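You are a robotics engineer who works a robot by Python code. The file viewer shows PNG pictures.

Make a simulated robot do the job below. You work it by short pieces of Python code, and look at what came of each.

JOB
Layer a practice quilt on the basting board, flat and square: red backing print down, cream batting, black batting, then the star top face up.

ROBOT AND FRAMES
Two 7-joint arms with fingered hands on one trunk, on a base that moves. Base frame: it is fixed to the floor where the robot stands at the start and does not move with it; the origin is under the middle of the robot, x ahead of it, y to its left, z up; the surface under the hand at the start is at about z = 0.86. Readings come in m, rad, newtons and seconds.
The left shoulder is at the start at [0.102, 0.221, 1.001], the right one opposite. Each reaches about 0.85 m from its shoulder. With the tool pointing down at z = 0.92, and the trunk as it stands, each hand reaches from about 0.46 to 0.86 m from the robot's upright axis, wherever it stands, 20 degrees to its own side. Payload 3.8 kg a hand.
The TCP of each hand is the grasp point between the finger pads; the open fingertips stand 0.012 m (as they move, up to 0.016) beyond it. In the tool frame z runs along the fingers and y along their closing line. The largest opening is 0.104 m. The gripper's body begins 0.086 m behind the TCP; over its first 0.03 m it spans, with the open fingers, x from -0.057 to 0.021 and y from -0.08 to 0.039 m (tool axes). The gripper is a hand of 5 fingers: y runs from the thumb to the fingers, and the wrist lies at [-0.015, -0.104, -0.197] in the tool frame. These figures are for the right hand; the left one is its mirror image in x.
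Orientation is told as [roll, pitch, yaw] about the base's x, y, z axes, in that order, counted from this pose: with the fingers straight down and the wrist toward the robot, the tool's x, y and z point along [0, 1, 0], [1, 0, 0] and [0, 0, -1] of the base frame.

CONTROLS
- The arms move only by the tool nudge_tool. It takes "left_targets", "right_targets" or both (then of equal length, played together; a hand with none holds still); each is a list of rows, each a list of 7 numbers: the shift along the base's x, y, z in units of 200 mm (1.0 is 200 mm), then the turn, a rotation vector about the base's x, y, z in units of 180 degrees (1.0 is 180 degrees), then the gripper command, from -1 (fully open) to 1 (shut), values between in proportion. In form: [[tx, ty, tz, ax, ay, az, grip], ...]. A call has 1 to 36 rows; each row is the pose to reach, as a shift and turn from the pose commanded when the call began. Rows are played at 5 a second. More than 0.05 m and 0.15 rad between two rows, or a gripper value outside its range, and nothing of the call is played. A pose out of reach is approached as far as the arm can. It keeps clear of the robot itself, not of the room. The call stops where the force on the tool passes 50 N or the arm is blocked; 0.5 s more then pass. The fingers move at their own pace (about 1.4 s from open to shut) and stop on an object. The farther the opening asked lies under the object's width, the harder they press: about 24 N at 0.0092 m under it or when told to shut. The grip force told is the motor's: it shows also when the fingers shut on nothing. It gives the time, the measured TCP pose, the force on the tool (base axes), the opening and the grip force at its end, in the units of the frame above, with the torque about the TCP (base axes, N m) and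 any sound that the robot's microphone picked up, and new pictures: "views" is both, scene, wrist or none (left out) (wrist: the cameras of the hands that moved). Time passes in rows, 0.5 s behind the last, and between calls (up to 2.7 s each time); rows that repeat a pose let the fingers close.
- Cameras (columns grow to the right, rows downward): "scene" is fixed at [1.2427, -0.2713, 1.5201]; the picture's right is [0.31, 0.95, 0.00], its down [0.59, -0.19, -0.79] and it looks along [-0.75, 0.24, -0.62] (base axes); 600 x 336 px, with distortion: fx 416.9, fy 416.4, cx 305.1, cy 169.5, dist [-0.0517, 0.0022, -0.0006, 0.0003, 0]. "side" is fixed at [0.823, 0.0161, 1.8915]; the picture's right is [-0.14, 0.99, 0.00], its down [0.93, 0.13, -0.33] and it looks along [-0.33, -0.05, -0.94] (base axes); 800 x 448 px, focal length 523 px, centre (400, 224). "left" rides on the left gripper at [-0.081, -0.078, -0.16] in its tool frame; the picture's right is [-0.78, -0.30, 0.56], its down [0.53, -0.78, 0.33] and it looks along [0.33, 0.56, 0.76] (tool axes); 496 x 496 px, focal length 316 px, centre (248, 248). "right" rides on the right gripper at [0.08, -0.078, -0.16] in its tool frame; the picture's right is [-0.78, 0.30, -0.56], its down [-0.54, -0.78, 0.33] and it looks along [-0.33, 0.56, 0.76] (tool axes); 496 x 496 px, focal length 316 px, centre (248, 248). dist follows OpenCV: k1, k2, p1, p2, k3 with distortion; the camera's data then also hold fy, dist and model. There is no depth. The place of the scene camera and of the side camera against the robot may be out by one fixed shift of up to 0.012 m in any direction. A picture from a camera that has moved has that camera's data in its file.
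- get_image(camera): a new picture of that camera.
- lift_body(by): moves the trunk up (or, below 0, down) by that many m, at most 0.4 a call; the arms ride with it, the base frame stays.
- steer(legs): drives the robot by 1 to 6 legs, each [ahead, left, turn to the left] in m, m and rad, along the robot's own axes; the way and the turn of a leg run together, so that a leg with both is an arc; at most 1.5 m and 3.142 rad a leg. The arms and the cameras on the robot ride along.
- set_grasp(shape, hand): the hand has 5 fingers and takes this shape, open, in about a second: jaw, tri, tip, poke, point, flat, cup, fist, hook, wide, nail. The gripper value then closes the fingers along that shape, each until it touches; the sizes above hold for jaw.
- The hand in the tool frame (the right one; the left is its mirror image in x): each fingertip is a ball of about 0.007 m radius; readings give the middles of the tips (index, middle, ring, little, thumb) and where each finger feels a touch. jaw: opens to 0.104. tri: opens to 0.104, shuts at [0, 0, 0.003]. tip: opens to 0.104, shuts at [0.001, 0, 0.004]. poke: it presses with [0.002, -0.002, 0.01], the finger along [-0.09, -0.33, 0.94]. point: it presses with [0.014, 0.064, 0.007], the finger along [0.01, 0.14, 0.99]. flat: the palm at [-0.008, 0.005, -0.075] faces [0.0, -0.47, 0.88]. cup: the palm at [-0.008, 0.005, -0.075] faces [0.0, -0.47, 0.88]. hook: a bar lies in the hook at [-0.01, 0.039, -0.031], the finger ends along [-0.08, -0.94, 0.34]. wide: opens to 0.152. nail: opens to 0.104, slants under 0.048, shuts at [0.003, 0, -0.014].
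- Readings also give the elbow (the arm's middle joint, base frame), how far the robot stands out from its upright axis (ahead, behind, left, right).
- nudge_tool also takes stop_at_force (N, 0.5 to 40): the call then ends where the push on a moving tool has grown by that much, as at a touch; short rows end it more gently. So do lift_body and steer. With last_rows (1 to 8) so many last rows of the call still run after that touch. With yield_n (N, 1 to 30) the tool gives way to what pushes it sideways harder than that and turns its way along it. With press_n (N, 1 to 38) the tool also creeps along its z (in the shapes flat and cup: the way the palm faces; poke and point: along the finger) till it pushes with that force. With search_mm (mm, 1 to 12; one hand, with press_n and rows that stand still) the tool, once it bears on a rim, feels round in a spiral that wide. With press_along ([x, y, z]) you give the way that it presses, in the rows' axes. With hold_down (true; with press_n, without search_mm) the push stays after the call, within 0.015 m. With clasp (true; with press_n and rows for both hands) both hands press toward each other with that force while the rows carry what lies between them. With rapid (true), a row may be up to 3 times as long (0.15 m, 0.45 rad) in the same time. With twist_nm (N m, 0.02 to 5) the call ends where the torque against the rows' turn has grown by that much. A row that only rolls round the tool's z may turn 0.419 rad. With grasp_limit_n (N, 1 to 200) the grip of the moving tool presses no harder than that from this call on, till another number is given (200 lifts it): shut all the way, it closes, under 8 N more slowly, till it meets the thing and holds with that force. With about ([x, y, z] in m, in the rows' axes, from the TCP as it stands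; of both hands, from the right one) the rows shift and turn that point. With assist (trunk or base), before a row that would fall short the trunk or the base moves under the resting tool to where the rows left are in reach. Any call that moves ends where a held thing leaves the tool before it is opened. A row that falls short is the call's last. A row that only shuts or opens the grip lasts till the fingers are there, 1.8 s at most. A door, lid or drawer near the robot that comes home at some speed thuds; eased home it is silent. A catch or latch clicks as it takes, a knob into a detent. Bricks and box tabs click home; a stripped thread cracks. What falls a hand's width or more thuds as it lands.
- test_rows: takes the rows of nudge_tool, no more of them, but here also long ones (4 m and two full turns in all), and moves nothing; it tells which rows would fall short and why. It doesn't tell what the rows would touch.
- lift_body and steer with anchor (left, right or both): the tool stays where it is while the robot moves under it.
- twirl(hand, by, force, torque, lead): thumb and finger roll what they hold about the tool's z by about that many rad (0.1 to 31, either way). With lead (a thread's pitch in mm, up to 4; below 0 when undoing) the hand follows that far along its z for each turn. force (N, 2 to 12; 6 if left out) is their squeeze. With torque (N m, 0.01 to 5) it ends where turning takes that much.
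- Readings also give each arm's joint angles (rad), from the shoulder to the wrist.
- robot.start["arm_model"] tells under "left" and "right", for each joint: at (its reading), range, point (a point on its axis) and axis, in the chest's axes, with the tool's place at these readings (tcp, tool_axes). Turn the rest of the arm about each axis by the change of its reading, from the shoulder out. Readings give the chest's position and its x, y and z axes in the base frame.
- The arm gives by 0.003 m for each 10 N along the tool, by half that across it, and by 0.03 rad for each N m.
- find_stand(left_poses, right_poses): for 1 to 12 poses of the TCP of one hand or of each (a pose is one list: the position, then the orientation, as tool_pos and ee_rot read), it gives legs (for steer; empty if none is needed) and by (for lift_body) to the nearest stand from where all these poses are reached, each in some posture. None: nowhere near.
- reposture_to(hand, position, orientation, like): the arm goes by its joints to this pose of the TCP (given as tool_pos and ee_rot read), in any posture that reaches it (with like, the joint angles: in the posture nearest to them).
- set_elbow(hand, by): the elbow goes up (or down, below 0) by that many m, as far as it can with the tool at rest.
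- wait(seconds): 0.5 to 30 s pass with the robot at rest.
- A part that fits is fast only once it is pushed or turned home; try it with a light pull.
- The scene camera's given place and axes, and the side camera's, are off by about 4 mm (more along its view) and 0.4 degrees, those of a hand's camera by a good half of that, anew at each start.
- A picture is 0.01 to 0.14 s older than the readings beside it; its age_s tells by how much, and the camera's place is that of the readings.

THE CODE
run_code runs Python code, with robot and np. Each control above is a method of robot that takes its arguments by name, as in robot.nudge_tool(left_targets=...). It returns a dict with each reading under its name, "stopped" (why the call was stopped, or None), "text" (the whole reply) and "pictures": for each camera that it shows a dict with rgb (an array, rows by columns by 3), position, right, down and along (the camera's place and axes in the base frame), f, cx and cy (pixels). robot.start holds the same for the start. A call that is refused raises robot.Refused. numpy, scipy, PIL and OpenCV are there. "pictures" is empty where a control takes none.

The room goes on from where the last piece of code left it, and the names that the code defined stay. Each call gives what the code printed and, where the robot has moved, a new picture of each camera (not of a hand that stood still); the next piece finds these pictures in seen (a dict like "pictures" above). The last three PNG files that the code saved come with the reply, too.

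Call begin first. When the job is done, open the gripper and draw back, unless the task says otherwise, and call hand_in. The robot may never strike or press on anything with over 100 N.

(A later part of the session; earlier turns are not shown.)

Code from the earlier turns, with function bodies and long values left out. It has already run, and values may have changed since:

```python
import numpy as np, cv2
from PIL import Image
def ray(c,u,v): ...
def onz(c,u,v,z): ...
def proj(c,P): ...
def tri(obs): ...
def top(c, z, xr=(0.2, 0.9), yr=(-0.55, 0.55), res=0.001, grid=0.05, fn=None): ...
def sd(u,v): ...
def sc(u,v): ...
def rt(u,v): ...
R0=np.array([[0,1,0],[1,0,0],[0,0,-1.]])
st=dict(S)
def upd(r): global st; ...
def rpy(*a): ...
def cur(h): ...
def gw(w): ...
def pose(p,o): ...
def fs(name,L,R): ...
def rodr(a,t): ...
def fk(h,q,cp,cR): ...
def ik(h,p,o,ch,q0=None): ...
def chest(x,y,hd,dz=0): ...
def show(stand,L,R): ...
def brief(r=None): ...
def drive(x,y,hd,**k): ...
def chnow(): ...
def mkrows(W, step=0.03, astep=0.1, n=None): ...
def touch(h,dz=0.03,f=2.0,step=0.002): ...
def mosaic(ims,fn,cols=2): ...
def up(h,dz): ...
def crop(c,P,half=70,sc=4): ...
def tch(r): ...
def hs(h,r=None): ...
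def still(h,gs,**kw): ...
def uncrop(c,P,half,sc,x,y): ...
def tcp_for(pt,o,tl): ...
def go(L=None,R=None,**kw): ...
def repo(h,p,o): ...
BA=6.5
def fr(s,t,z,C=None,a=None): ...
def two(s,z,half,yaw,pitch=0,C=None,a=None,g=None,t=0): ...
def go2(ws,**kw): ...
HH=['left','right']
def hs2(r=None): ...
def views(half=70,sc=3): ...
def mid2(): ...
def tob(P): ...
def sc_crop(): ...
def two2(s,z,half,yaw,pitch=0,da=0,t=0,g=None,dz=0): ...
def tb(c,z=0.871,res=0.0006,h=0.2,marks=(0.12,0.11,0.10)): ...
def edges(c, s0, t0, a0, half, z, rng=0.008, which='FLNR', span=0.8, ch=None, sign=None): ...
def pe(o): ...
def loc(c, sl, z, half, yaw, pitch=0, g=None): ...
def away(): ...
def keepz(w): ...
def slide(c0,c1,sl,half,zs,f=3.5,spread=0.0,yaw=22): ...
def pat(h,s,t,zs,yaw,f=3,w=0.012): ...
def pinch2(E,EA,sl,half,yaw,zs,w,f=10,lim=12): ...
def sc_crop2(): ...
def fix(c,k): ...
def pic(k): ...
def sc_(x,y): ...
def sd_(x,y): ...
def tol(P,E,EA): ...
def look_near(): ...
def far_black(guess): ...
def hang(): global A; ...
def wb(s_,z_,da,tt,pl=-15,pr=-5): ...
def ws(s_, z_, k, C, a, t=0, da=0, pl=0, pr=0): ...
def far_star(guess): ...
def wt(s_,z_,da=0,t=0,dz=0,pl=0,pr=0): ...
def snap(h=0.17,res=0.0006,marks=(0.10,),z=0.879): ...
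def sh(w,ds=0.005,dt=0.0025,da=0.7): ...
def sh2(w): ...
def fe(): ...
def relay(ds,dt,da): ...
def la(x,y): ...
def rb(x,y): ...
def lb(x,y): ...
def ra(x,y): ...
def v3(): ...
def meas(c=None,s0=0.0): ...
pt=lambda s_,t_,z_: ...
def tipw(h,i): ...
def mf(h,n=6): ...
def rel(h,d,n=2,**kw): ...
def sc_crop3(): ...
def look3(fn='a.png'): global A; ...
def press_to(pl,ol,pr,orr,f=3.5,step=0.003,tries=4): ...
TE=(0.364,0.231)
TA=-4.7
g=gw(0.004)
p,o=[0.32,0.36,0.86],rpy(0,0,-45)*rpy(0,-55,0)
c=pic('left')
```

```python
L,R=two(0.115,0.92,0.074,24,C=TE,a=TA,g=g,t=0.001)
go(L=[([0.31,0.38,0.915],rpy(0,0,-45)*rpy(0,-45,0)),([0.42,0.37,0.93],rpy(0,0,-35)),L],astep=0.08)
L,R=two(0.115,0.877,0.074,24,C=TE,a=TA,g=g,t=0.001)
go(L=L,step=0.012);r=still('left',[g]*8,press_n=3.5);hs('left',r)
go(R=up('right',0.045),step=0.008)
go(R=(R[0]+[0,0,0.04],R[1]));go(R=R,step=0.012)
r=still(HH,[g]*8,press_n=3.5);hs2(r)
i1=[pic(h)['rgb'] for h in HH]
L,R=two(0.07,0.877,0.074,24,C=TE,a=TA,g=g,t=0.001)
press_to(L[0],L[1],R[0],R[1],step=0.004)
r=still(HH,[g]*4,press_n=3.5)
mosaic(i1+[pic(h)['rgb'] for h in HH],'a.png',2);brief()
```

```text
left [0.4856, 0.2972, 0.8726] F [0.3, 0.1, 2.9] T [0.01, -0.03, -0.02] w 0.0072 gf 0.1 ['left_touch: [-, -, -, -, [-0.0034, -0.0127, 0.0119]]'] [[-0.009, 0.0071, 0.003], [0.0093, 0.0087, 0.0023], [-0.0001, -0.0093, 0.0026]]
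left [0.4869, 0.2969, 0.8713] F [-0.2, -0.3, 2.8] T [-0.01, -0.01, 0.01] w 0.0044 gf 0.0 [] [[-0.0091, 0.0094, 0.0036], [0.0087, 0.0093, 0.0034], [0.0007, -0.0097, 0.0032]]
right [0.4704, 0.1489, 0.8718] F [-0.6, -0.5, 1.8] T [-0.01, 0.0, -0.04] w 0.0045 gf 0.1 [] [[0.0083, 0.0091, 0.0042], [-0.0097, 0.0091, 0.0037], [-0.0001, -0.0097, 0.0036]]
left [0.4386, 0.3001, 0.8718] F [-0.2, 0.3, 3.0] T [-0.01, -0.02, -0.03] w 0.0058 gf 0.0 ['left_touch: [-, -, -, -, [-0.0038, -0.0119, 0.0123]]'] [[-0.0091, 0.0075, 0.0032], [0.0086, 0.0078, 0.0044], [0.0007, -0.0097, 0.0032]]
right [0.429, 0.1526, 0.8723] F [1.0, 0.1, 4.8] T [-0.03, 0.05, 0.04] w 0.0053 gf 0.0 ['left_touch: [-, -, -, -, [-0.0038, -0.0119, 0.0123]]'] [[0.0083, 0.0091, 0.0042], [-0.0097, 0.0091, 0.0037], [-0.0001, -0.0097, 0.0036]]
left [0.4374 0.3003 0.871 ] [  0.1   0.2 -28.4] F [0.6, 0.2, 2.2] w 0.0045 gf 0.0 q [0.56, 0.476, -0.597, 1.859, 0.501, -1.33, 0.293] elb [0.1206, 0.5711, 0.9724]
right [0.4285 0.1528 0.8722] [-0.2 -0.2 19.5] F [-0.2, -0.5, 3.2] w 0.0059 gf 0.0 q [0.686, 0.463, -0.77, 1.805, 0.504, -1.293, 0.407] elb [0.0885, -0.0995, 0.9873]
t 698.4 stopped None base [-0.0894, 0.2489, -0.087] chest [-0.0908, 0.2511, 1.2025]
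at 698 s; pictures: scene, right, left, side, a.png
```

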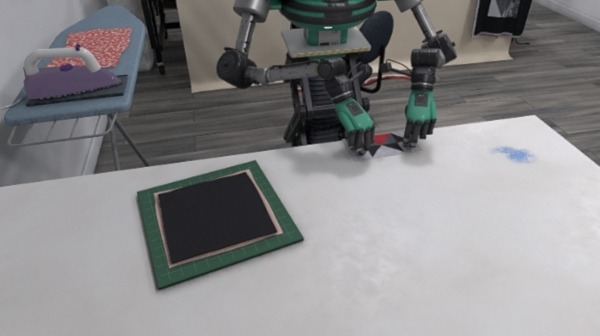

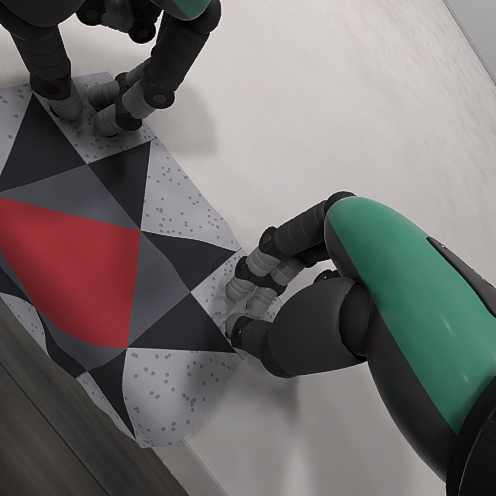

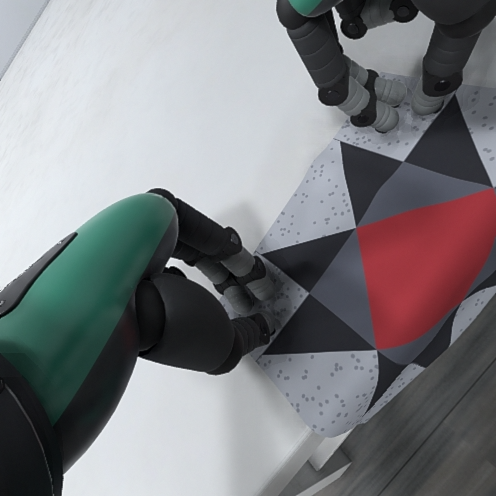

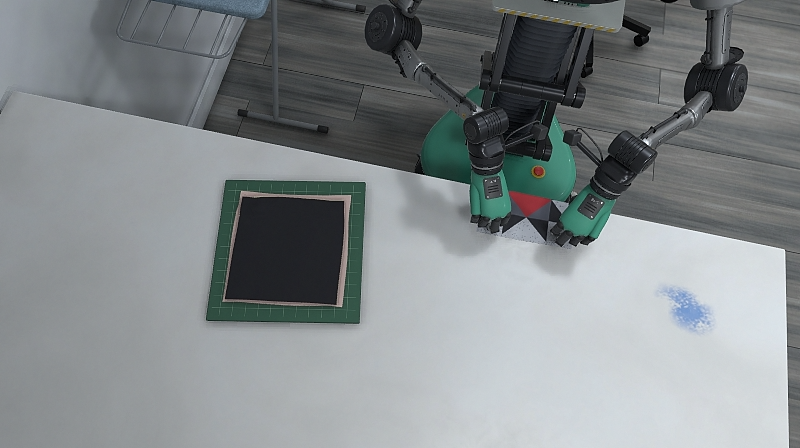

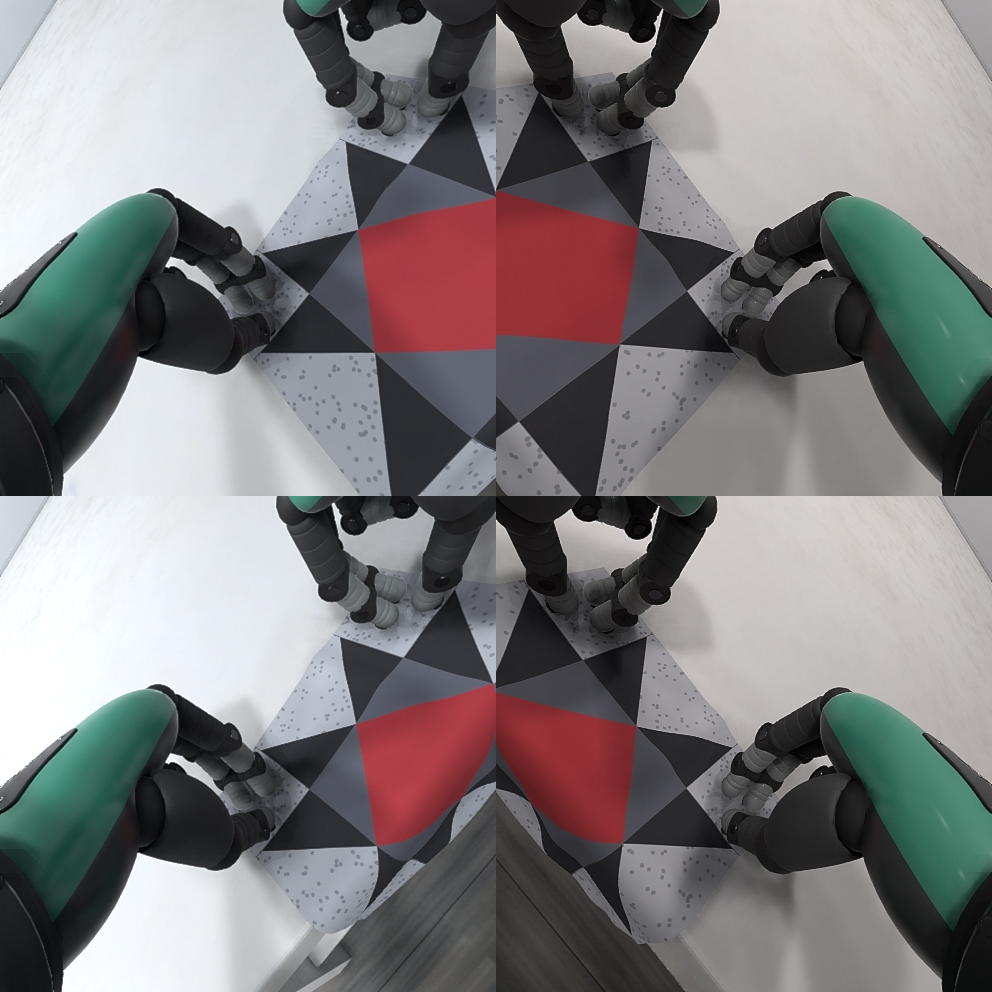

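```python
L,R=two(0.045,0.877,0.0745,24,C=TE,a=TA,g=g,t=0.001)
press_to(L[0],L[1],R[0],R[1],step=0.004)
r=still(HH,[g]*5,press_n=3.5)
mosaic([pic(h)['rgb'] for h in HH],'a.png',2)
L,R=two(0.125,0.877,0.075,24,C=TE,a=TA,g=g,t=0.001)
press_to(L[0],L[1],R[0],R[1],step=0.004)
brief()
top(pic('side'),0.861,(0.25,0.58),(0.06,0.40),0.0005,0.05,'b.png');
```

```text
left [0.4164, 0.3013, 0.8725] F [-0.2, -0.8, 1.7] T [0.01, -0.03, 0.02] w 0.006 gf 0.2 [] [[-0.0075, 0.0076, 0.0026], [0.0088, 0.0084, 0.0035], [0.0007, -0.0097, 0.0032]]
right [0.4042, 0.1521, 0.8723] F [1.8, -0.1, 3.3] T [0.01, -0.05, -0.01] w 0.0047 gf 0.0 [] [[0.0083, 0.0091, 0.0042], [-0.0097, 0.0091, 0.0037], [0.0, -0.0104, 0.0025]]
left [0.4937, 0.297, 0.8727] F [-0.3, 0.4, 3.3] T [-0.03, 0.04, 0.0] w 0.0062 gf 0.1 [] [[-0.0092, 0.0108, 0.0042], [0.0086, 0.0089, 0.0042], [-0.0009, -0.0102, 0.0033]]
right [0.4818, 0.1478, 0.8718] F [-0.2, -0.3, 1.9] T [0.04, -0.01, -0.04] w 0.0063 gf 0.0 [] [[0.0075, 0.0087, 0.004], [-0.0088, 0.0092, 0.0029], [-0.0012, -0.0102, 0.0022]]
left [0.4937 0.297  0.8727] [  0.   -0.1 -28.9] F [-0.3, 0.4, 3.3] w 0.0062 gf 0.1 q [0.695, 0.396, -0.599, 1.613, 0.546, -1.264, 0.185] elb [0.1533, 0.5498, 0.9858]
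right [0.4818 0.1478 0.8718] [ 0.1  0.1 19.1] F [-0.2, -0.3, 1.9] w 0.0063 gf 0.0 q [0.794, 0.37, -0.757, 1.564, 0.546, -1.236, 0.312] elb [0.1163, -0.0743, 0.9998]
t 706.7 stopped None base [-0.0894, 0.249, -0.087] chest [-0.0906, 0.2512, 1.2025]
at 707 s; pictures: scene, right, left, side, a.png, b.png
```

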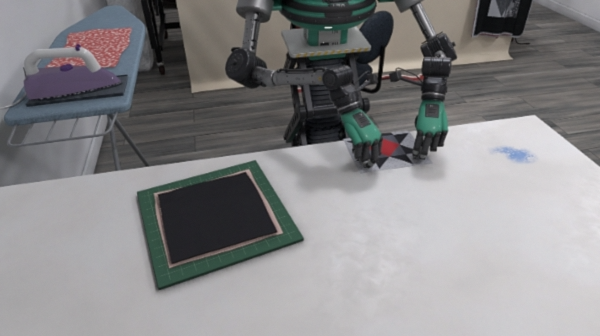

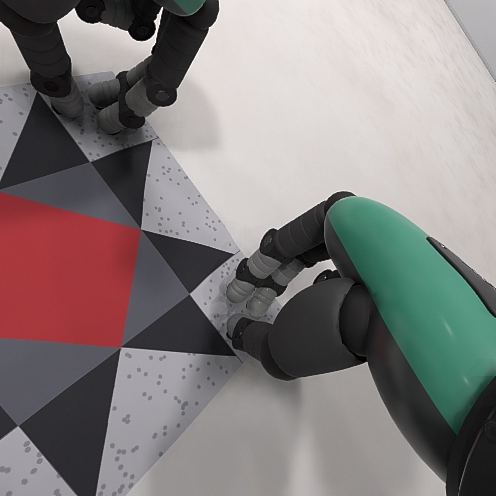

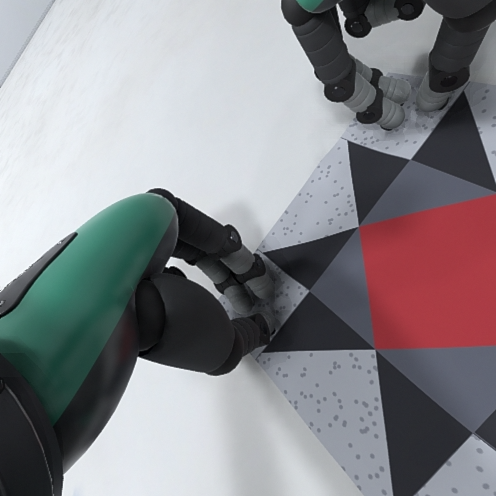

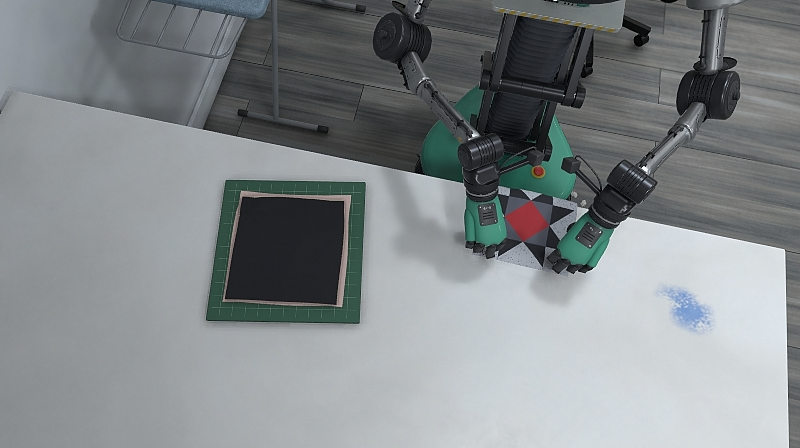

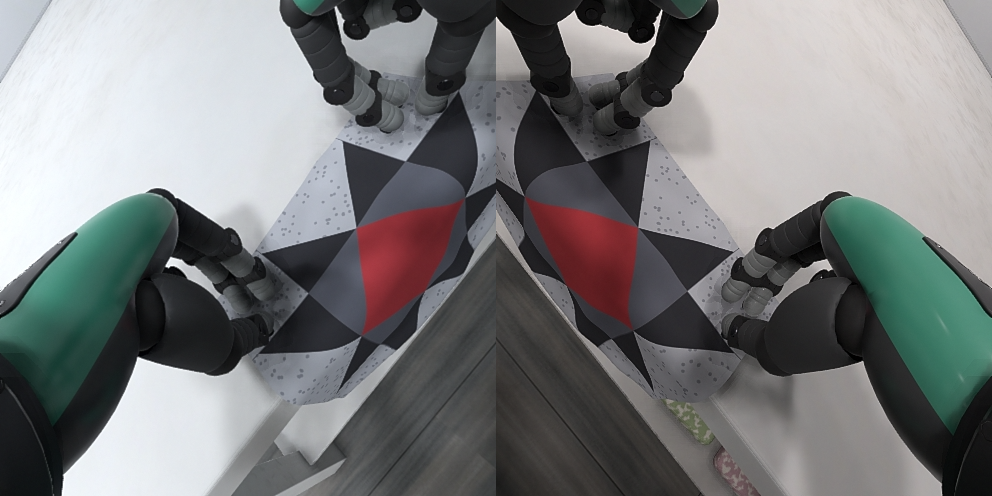

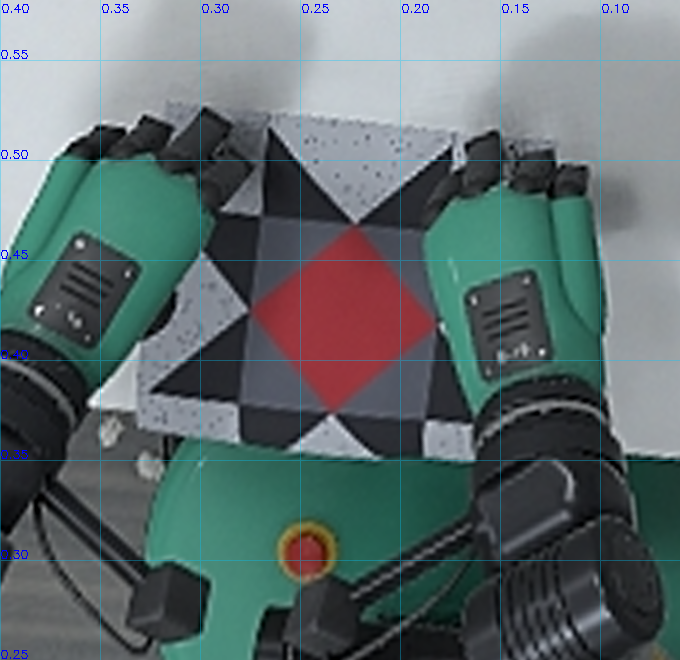

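```python
L,R=two(0.185,0.877,0.075,24,C=TE,a=TA,g=g,t=0.001)
press_to(L[0],L[1],R[0],R[1],step=0.004)
go(L=up('left',0.05),R=up('right',0.05),step=0.008)
go2(two(0.0,0.94,0.125,28,C=TE,a=TA,g=g))
ims=[top(pic(k),0.861,(0.33,0.61),(0.08,0.38),0.0006,0.05) for k in('side','scene','left','right')]
mosaic(ims,'a.png',2)
```

```text
left [0.5563, 0.2931, 0.8726] F [-0.4, 0.5, 3.2] T [-0.05, 0.01, -0.01] w 0.0057 gf 0.1 [] [[-0.0088, 0.0094, 0.004], [0.0086, 0.0089, 0.0042], [-0.0009, -0.0102, 0.0033]]
right [0.542, 0.1426, 0.8737] F [-1.6, 0.5, 4.7] T [0.05, 0.03, 0.03] w 0.0023 gf 0.0 [] [[0.0098, 0.0089, 0.0042], [-0.0088, 0.0092, 0.0029], [0.0, -0.0103, 0.0035]]
at 714 s; pictures: scene, right, left, side, a.png
```

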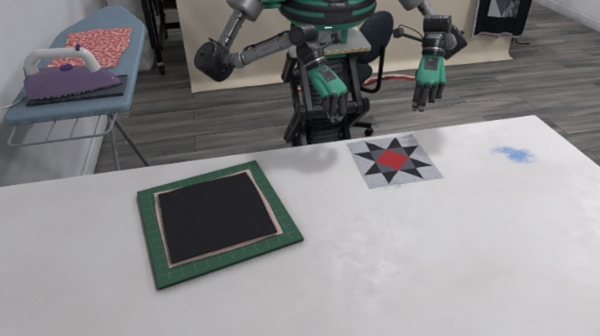

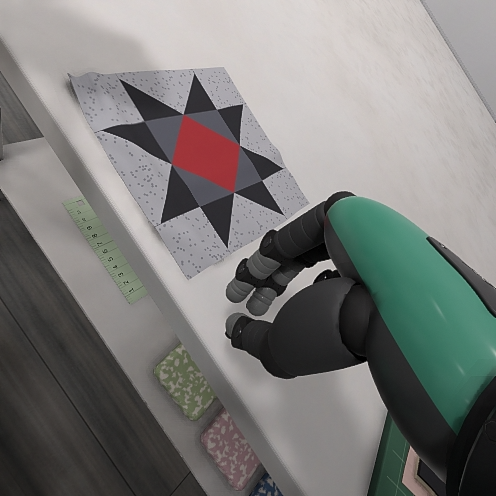

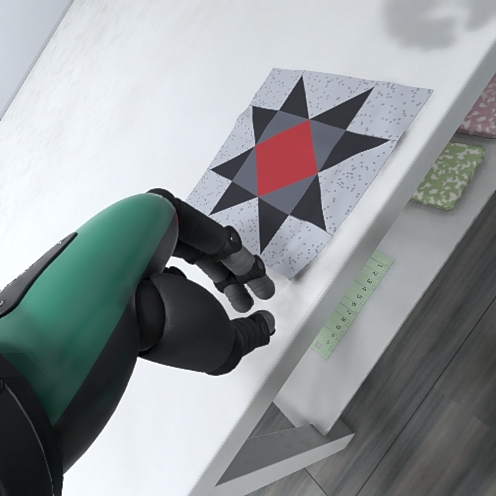

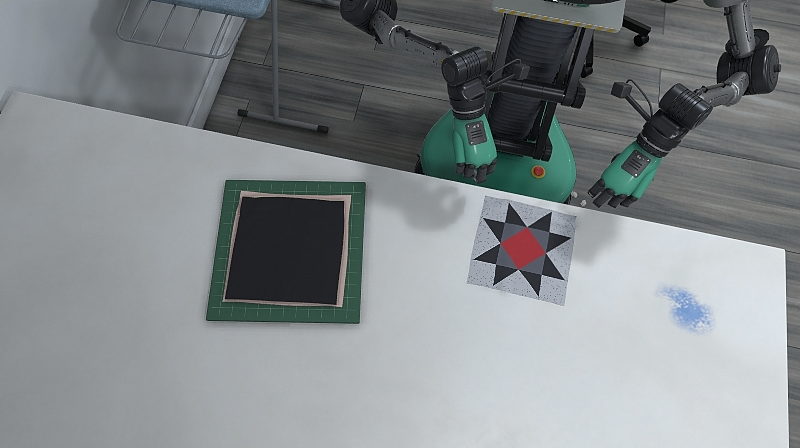

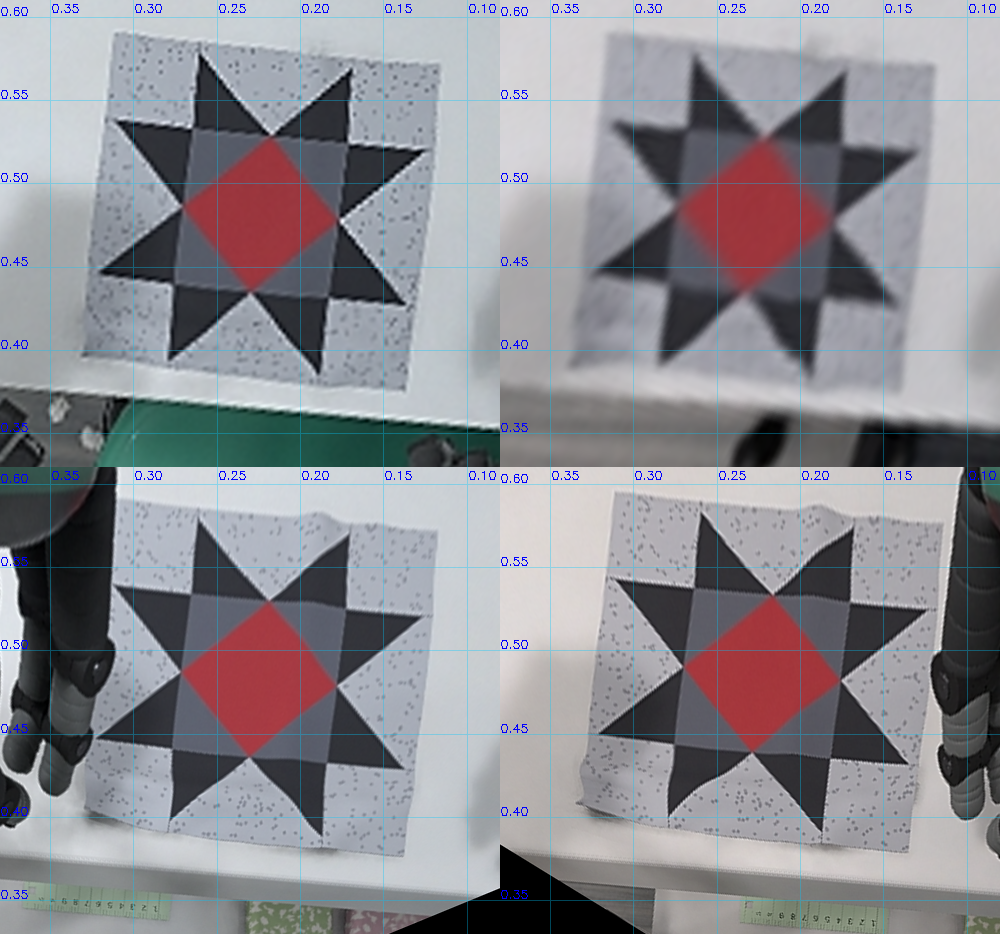

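```python
def pat2(pl,pr,f=6,yaw=24,z=0.86,w=0.004):
    oL,oR=rpy(0,0,TA-yaw),rpy(0,0,TA+yaw)
    go(L=([*pl,z+0.05],oL,gw(w)),R=([*pr,z+0.05],oR,gw(w)))
    go(L=([*pl,z+0.017],oL),R=([*pr,z+0.017],oR),step=0.012)
    r=still(HH,[gw(w)]*8,press_n=f);hs2(r)
    go(L=up('left',0.035),R=up('right',0.035),step=0.008)
pat2((0.420,0.318),(0.565,0.188))
go2(two(0.0,0.94,0.125,28,C=TE,a=TA,g=g))
ims=[top(pic(k),0.861,(0.33,0.61),(0.08,0.38),0.0006,0.05) for k in('side','scene','left','right')]
mosaic(ims,'a.png',2)
```

```text
left [0.4185, 0.3181, 0.8727] F [0.3, 0.5, 6.0] T [-0.05, -0.05, 0.01] w 0.004 gf 0.2 ['left_touch: [-, -, -, -, [-0.0023, -0.0129, 0.0119]]'] [[-0.0069, 0.0084, 0.0032], [0.0086, 0.0089, 0.0042], [-0.0009, -0.0102, 0.0033]]
right [0.5633, 0.1872, 0.8728] F [-0.7, -0.5, 5.6] T [-0.03, 0.04, 0.03] w 0.0037 gf 0.1 ['left_touch: [-, -, -, -, [-0.0023, -0.0129, 0.0119]]'] [[0.0094, 0.0082, 0.004], [-0.0094, 0.0085, 0.0039], [0.0002, -0.0097, 0.0023]]
at 723 s; pictures: scene, side, a.png
```

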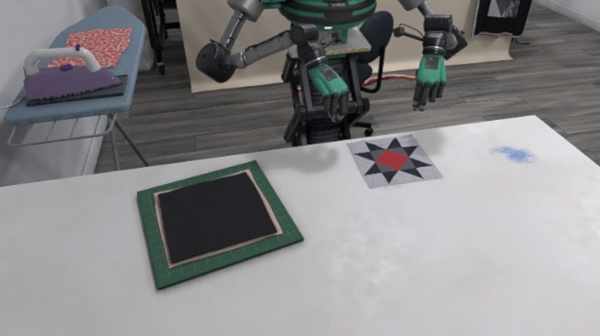

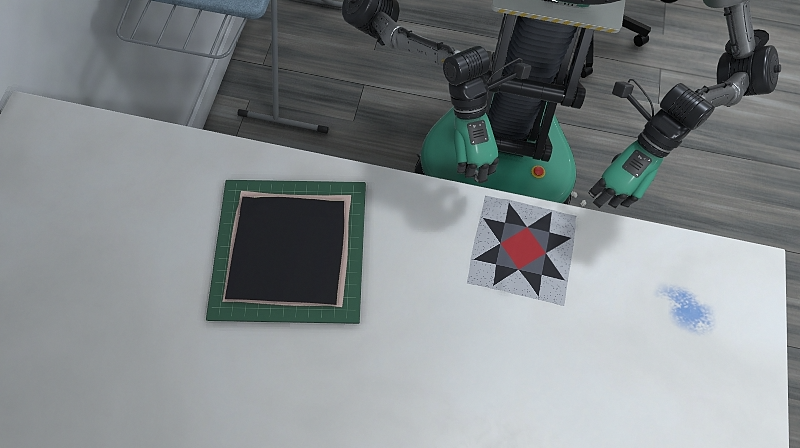

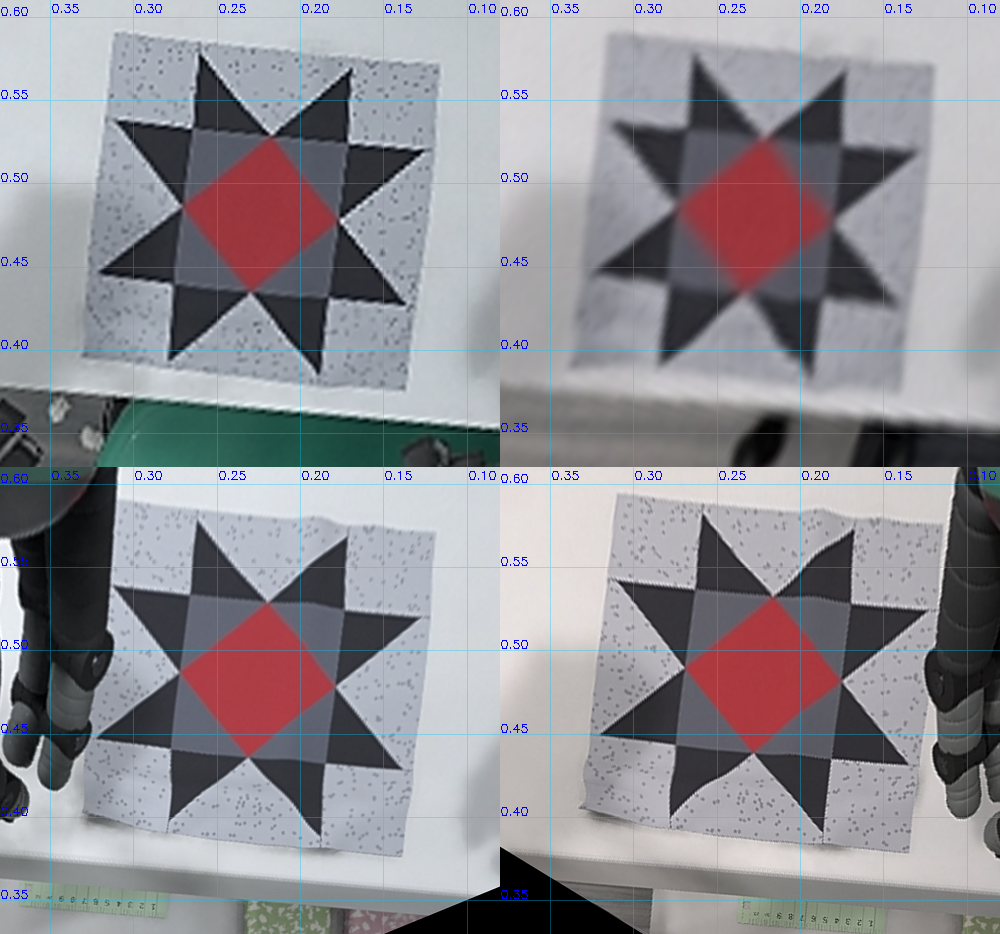

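```python
C0=(0.4835,0.224)
go2(two(-0.03,0.92,0.074,24,C=C0,a=-5.7,g=g))
go2(two(-0.03,0.877,0.074,24,C=C0,a=-5.7,g=g),step=0.012)
r=still(HH,[g]*8,press_n=3.5);hs2(r)
L,R=two(0.039,0.877,0.0745,24,C=TE,a=TA,g=g,t=0.003)
press_to(L[0],L[1],R[0],R[1],step=0.004)
go(L=up('left',0.05),R=up('right',0.05),step=0.008)
go2(two(0.04,0.94,0.10,28,C=TE,a=TA,g=g))
r=drive(-0.27,0.283,TA);brief()
def lean(s,z,half,ln,pitch,C=None,a=None,g=None,t=0,yaw=0):
    aa=BA if a is None else a
    P=rpy(0,0,aa)*rpy(0,pitch,0)
    return (fr(s,t+half,z,C,a),P*rpy(-ln,0,0)*rpy(0,0,-yaw),g),(fr(s,t-half,z,C,a),P*rpy(ln,0,0)*rpy(0,0,yaw),g)
print(go2([lean(-0.10,0.93,0.10,20,-40,TE,TA),lean(-0.07,0.86,0.075,20,-75,TE,TA),lean(-0.015,0.856,0.07,20,-75,TE,TA)],test=True))
top(pic('side'),0.861,(0.25,0.58),(0.06,0.40),0.0005,0.05,'b.png');
```

```text
left [0.4587, 0.3014, 0.8721] F [-0.2, 0.0, 3.6] T [0.01, 0.03, 0.01] w 0.0044 gf 0.0 ['left_touch: [-, -, -, -, [-0.0039, -0.013, 0.0115]]'] [[-0.0091, 0.0092, 0.0043], [0.0086, 0.0089, 0.0042], [-0.0009, -0.0102, 0.0033]]
right [0.4479, 0.1553, 0.8722] F [-1.2, 0.6, 4.6] T [-0.05, 0.07, -0.01] w 0.0032 gf 0.1 ['left_touch: [-, -, -, -, [-0.0039, -0.013, 0.0115]]'] [[0.0094, 0.0082, 0.004], [-0.0094, 0.0085, 0.0039], [0.0001, -0.0097, 0.0031]]
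left [0.4091, 0.3041, 0.8718] F [0.8, -1.2, 3.9] T [-0.06, -0.03, 0.02] w 0.0059 gf 0.0 [] [[-0.008, 0.0089, 0.0037], [0.0086, 0.0089, 0.0042], [-0.0009, -0.0102, 0.0033]]
right [0.3977, 0.1567, 0.8724] F [2.2, 1.2, 4.9] T [0.06, 0.0, 0.04] w 0.0042 gf 0.0 [] [[0.0081, 0.0089, 0.004], [-0.0094, 0.0085, 0.0039], [0.0001, -0.0097, 0.0031]]
left [0.2299 0.3616 0.9412] [  0.1  -0.1 -33. ] F [-0.8, 0.6, -0.3] w 0.0064 gf 0.0 q [0.569, 0.569, -0.476, 2.047, 0.67, -1.482, 0.234] elb [-0.0572, 0.6335, 0.9835]
right [0.2161 0.1608 0.94  ] [-0.3  0.1 23.4] F [-1.6, 0.0, 0.1] w 0.0041 gf 0.0 q [0.686, 0.543, -0.635, 2.005, 0.649, -1.466, 0.335] elb [-0.098, -0.0876, 0.9962]
t 735.4 stopped None base [-0.2666, 0.283, -0.093] chest [-0.2713, 0.2846, 1.2017]
every row is in reach
left fingertips at the last pose, as now bent (base frame): [[0.358, 0.291, 0.863], [0.365, 0.307, 0.861], [0.315, 0.347, 0.859], [0.314, 0.359, 0.858], [0.356, 0.3, 0.844]]
right fingertips at the last pose, as now bent (base frame): [[0.348, 0.171, 0.864], [0.352, 0.154, 0.863], [0.296, 0.123, 0.86], [0.293, 0.111, 0.86], [0.344, 0.163, 0.845]]
at 735 s; pictures: scene, right, left, side, b.png
```

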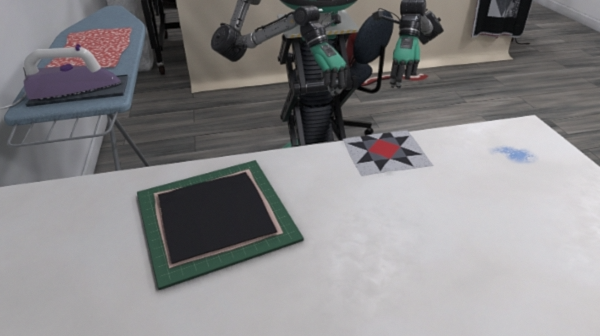

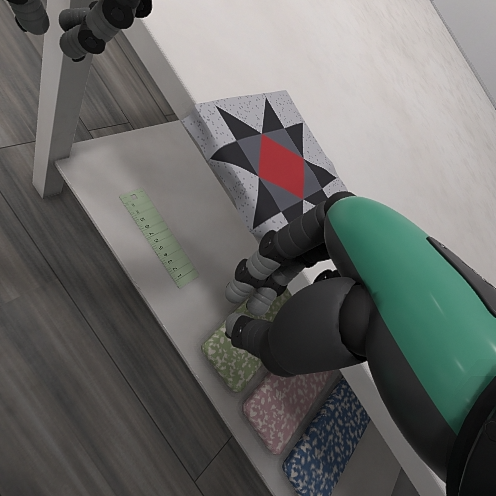

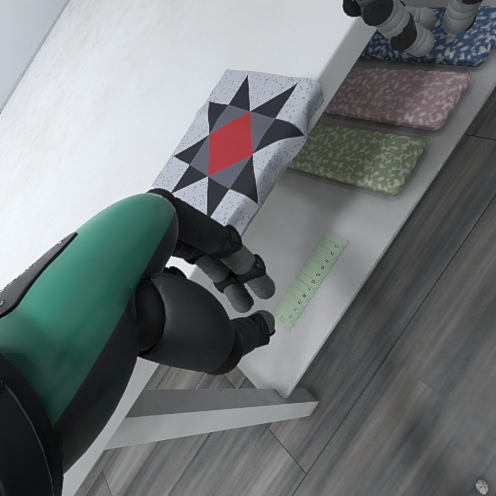

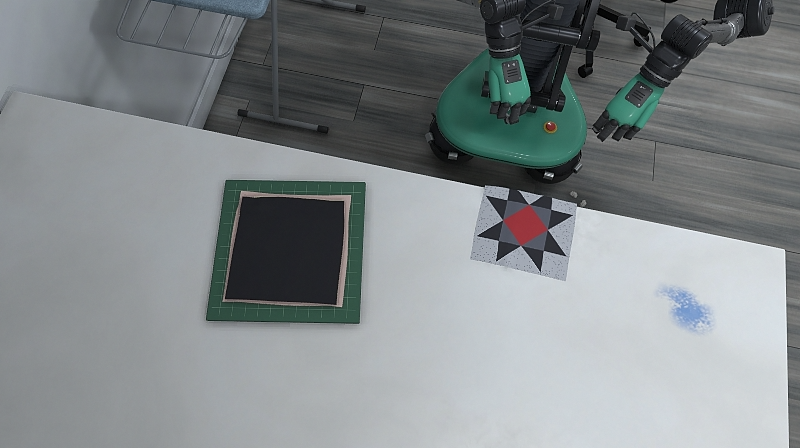

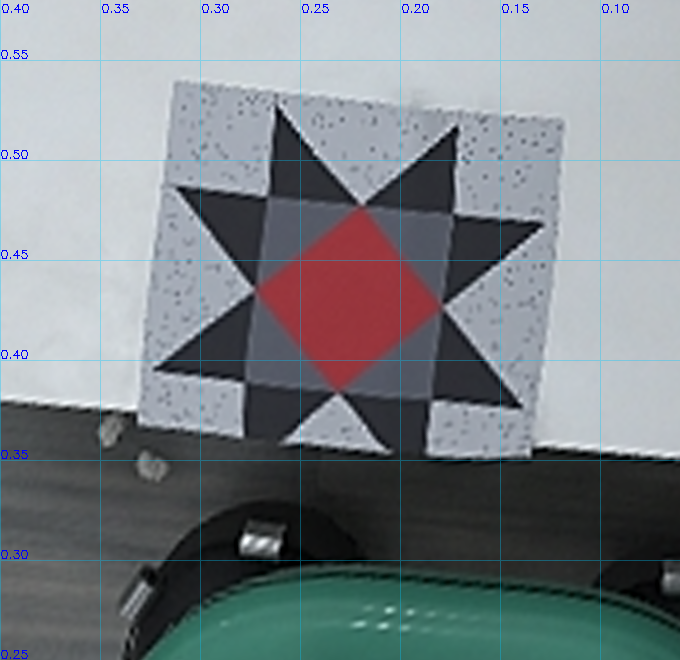

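```python
go2([lean(-0.10,0.93,0.10,20,-40,TE,TA,g=gw(0.03)),lean(-0.075,0.875,0.075,20,-70,TE,TA,g=gw(0.06),t=0.003)],astep=0.08)
brief();hs2()
A={h:pic(h) for h in HH}
Image.fromarray(A['left']['rgb']).resize((992,992),Image.LANCZOS).save('a.png')
Image.fromarray(A['right']['rgb']).resize((992,992),Image.LANCZOS).save('b.png')
s0=robot.start['pictures']['side']['rgb'];Image.fromarray(np.hstack([s0[150:260,520:640],pic('side')['rgb'][150:260,520:640]])).resize((960,440),Image.LANCZOS).save('c.png')
```

```text
left [0.297  0.3142 0.8724] [-20.3 -69.7  -4.6] F [0.2, 0.0, -0.1] w 0.058 gf 0.1 q [-0.012, 0.016, -0.185, 1.562, -0.229, 0.435, 0.361] elb [-0.211, 0.4996, 0.9078]
right [0.2836 0.1633 0.873 ] [ 20.1 -70.1  -4.6] F [0.2, -0.1, 0.7] w 0.0592 gf 0.1 q [-0.01, -0.045, -0.147, 1.543, -0.393, 0.461, 0.471] elb [-0.2464, 0.0809, 0.9053]
t 739.5 stopped None base [-0.2661, 0.2829, -0.093] chest [-0.2695, 0.2858, 1.2024]
left [0.297, 0.3142, 0.8724] F [0.2, 0.0, -0.1] T [0.01, 0.03, 0.0] w 0.058 gf 0.1  [[-0.0082, 0.0367, 0.0046], [0.0074, 0.037, 0.0038], [-0.0006, -0.0384, 0.0032]]
right [0.2836, 0.1633, 0.873] F [0.2, -0.1, 0.7] T [0.03, 0.0, 0.01] w 0.0592 gf 0.1  [[0.0085, 0.0374, 0.0042], [-0.0076, 0.0379, 0.0042], [-0.0011, -0.0383, 0.0024]]
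at 740 s; pictures: scene, right, left, side, a.png, b.png, c.png
```

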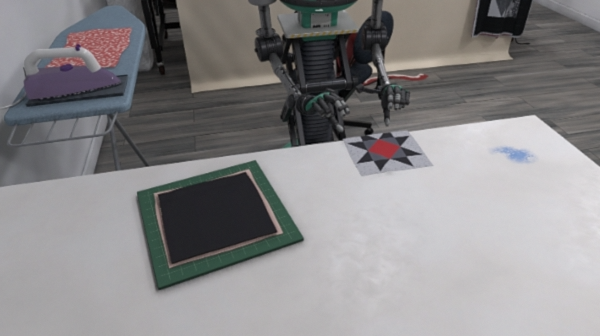

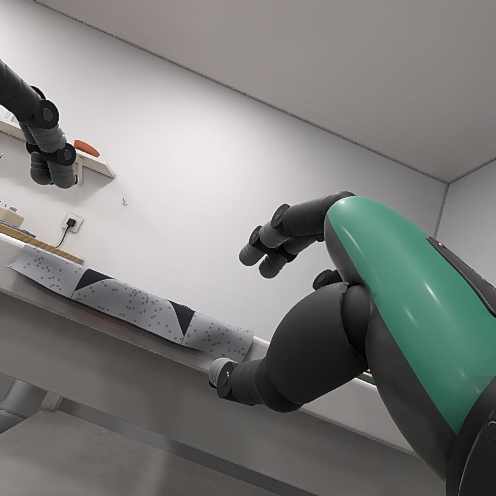

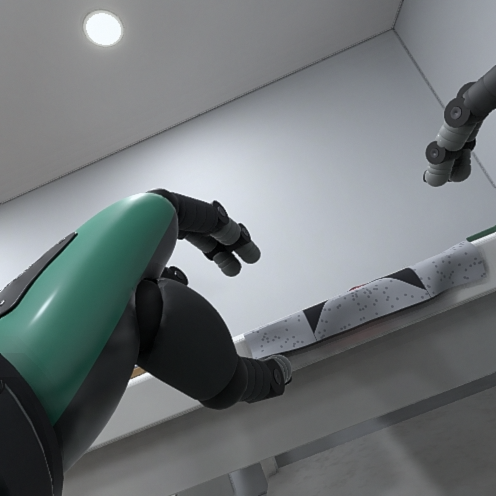

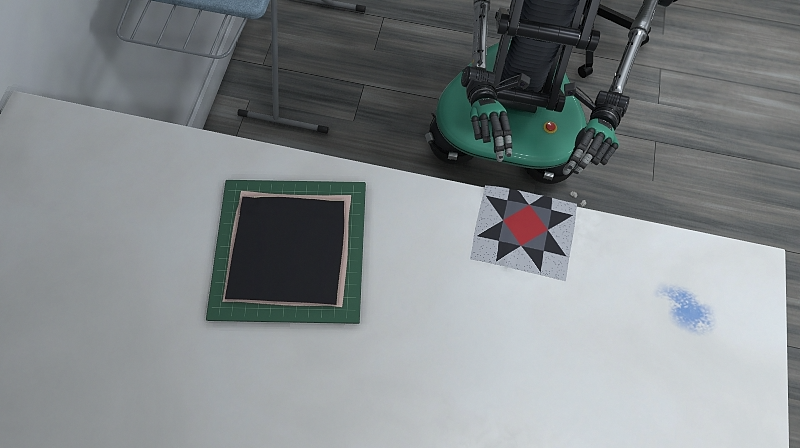

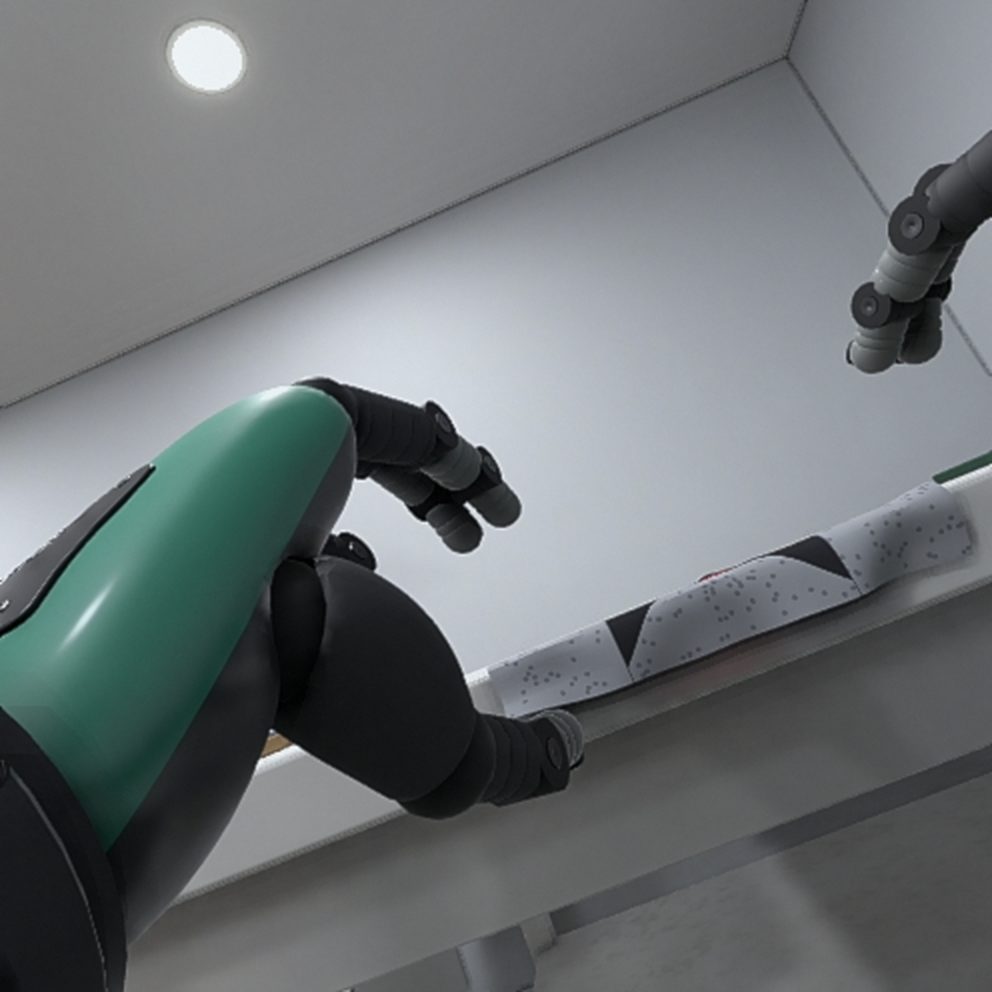

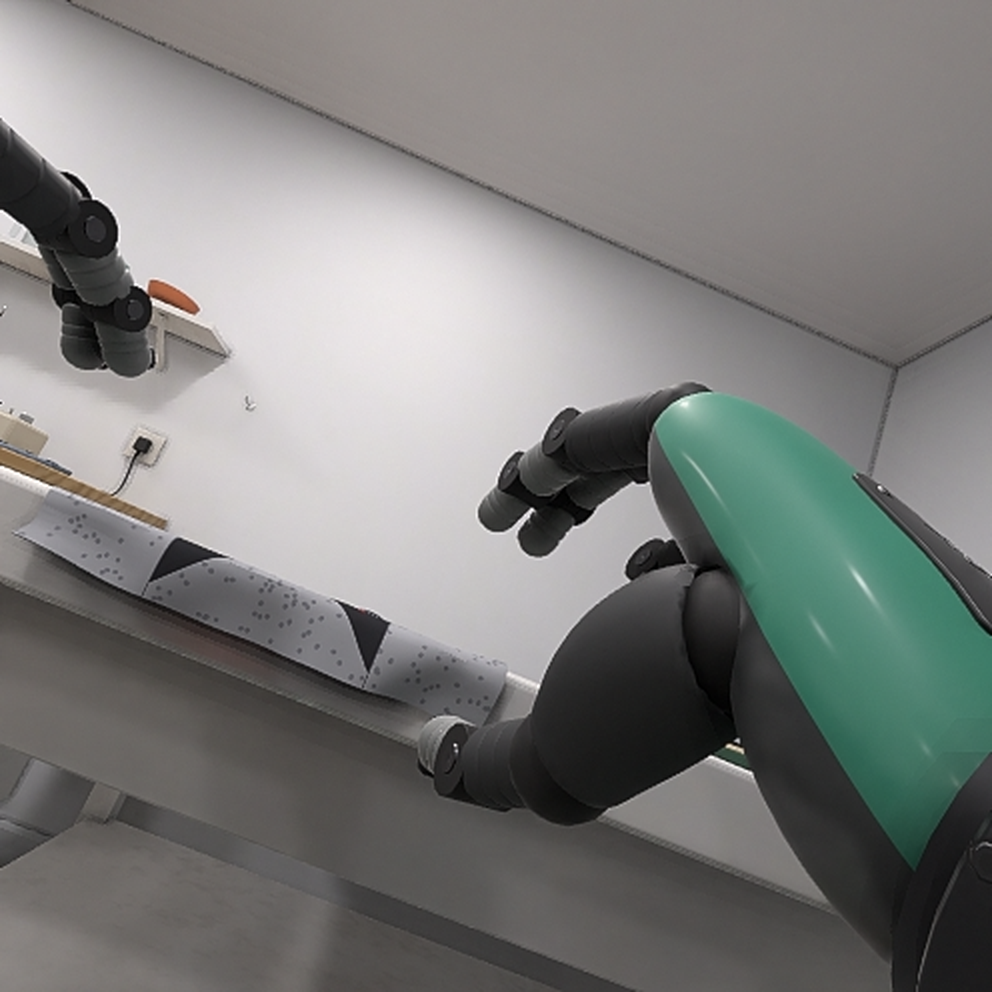

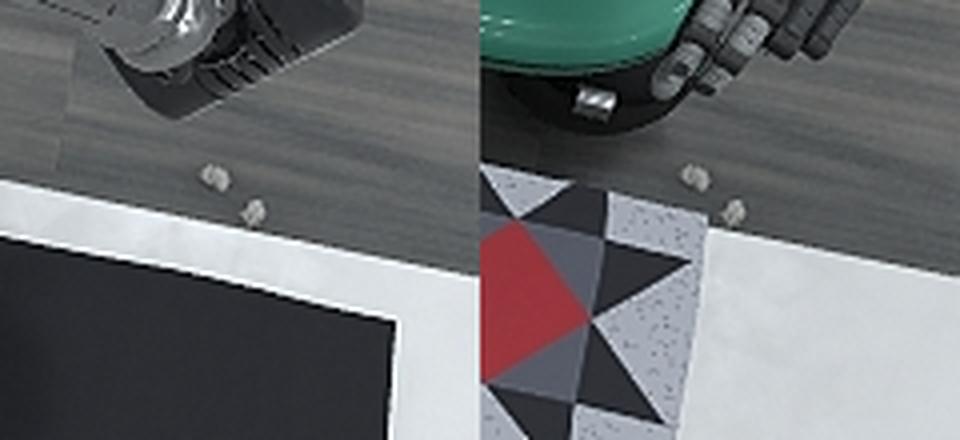

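```python
def tote(P):
    a=np.radians(TA);c=np.array(P[:2])-np.array(TE)
    return np.round([c[0]*np.cos(a)+c[1]*np.sin(a),-c[0]*np.sin(a)+c[1]*np.cos(a),P[2]],4)
for n,l,r_ in[('seamL',(633,682),(143,597)),('seamR',(861,596),(364,688)),('cornL',(507,716),(15,533)),('cornR',(973,551),(483,726)),('rimL',(487,670),(50,490)),('rimR',(935,480),(508,663)),('tipL',(628,667),(149,582)),('tipR',(852,578),(369,673))]:
    X,e=tri([(A['left'],l[0]/2,l[1]/2),(A['right'],r_[0]/2,r_[1]/2)]);print(n,tote(X),e)
def tips(h):
    p,o=cur(h);return [tote(p+o.as_matrix()@R0@np.array(st[h+'_fingertips'][i])) for i in(0,1,4)]
for h in HH: print(h,tote(cur(h)[0]),tips(h))
```

```text
seamL [-0.0017  0.0467  0.8352] [0.0007, 0.0007]
seamR [-0.0049 -0.0463  0.8342] [0.0003, 0.0003]
cornL [-0.0081  0.0975  0.8407] [0.0014, 0.0014]
cornR [ 0.0063 -0.0974  0.8349] [0.0014, 0.0014]
rimL [0.0017 0.1002 0.8599] [0.0012, 0.0012]
rimR [ 0.0045 -0.0976  0.8639] [0.0003, 0.0003]
tipL [-0.0047  0.0463  0.8414] [0.0007, 0.0007]
tipR [-0.0067 -0.0458  0.841 ] [0.001, 0.001]
left [-0.0736  0.0774  0.8724] [array([-0.0595,  0.0682,  0.9063]), array([-0.055 ,  0.0831,  0.905 ]), array([-0.0843,  0.0757,  0.8354])]
right [-0.0746 -0.0741  0.873 ] [array([-0.0609, -0.0646,  0.9078]), array([-0.0555, -0.0797,  0.9064]), array([-0.0852, -0.0743,  0.8361])]
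at 740 s; pictures: none, as the robot has not moved
```

```python
go2([lean(-0.06,0.93,0.085,12,-40,TE,TA,g=g,yaw=10),two(0.04,0.92,0.074,24,C=TE,a=TA,g=g,t=0.001)],astep=0.08)
go2(two(0.04,0.877,0.074,24,C=TE,a=TA,g=g,t=0.001),step=0.012)
r=still(HH,[g]*8,press_n=3.5);hs2(r)
p0=[tote(cur(h)[0]) for h in HH];print(p0)
pl,pr=fr(p0[0][0]+0.011,p0[0][1]+0.0005,0,TE,TA),fr(p0[1][0]+0.011,p0[1][1]-0.0005,0,TE,TA)
press_to(pl,rpy(0,0,TA-24),pr,rpy(0,0,TA+24),step=0.002)
go(L=up('left',0.05),R=up('right',0.05),step=0.008)
go2([lean(-0.06,0.93,0.085,12,-40,TE,TA,g=gw(0.03),yaw=10),lean(-0.06,0.885,0.075,20,-65,TE,TA,g=gw(0.06),t=0.001)],astep=0.08)
A={h:pic(h) for h in HH}
Image.fromarray(A['left']['rgb']).resize((992,992),Image.LANCZOS).save('a.png')
Image.fromarray(A['right']['rgb']).resize((992,992),Image.LANCZOS).save('b.png')
top(pic('side'),0.861,(0.25,0.58),(0.06,0.40),0.0005,0.05,'c.png');
```

```text
left [0.4086, 0.3022, 0.8738] F [0.4, -0.6, 2.9] T [0.03, 0.01, 0.01] w 0.0051 gf 0.1 [] [[-0.0072, 0.0088, 0.0029], [0.0091, 0.0091, 0.0045], [0.0002, -0.0096, 0.0026]]
right [0.3981, 0.1574, 0.8724] F [-0.8, 0.1, 4.1] T [-0.02, 0.03, 0.0] w 0.0038 gf 0.1 [] [[0.009, 0.0093, 0.003], [-0.0073, 0.0095, 0.0041], [-0.0002, -0.0097, 0.0027]]
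[array([0.0386, 0.0746, 0.8738]), array([ 0.04  , -0.0706,  0.8724])]
left [0.4201, 0.3001, 0.8719] F [-1.3, 0.2, 2.7] T [-0.01, 0.05, 0.01] w 0.0045 gf 0.1 [] [[-0.0072, 0.0088, 0.0029], [0.0091, 0.0091, 0.0045], [0.0, -0.0086, 0.003]]
right [0.4078, 0.1564, 0.8723] F [-0.7, 1.2, 4.5] T [0.0, -0.01, 0.03] w 0.0033 gf 0.0 [] [[0.0076, 0.007, 0.004], [-0.0089, 0.0085, 0.0053], [0.0009, -0.0083, 0.003]]
at 755 s; pictures: scene, right, left, side, a.png, b.png, c.png
```

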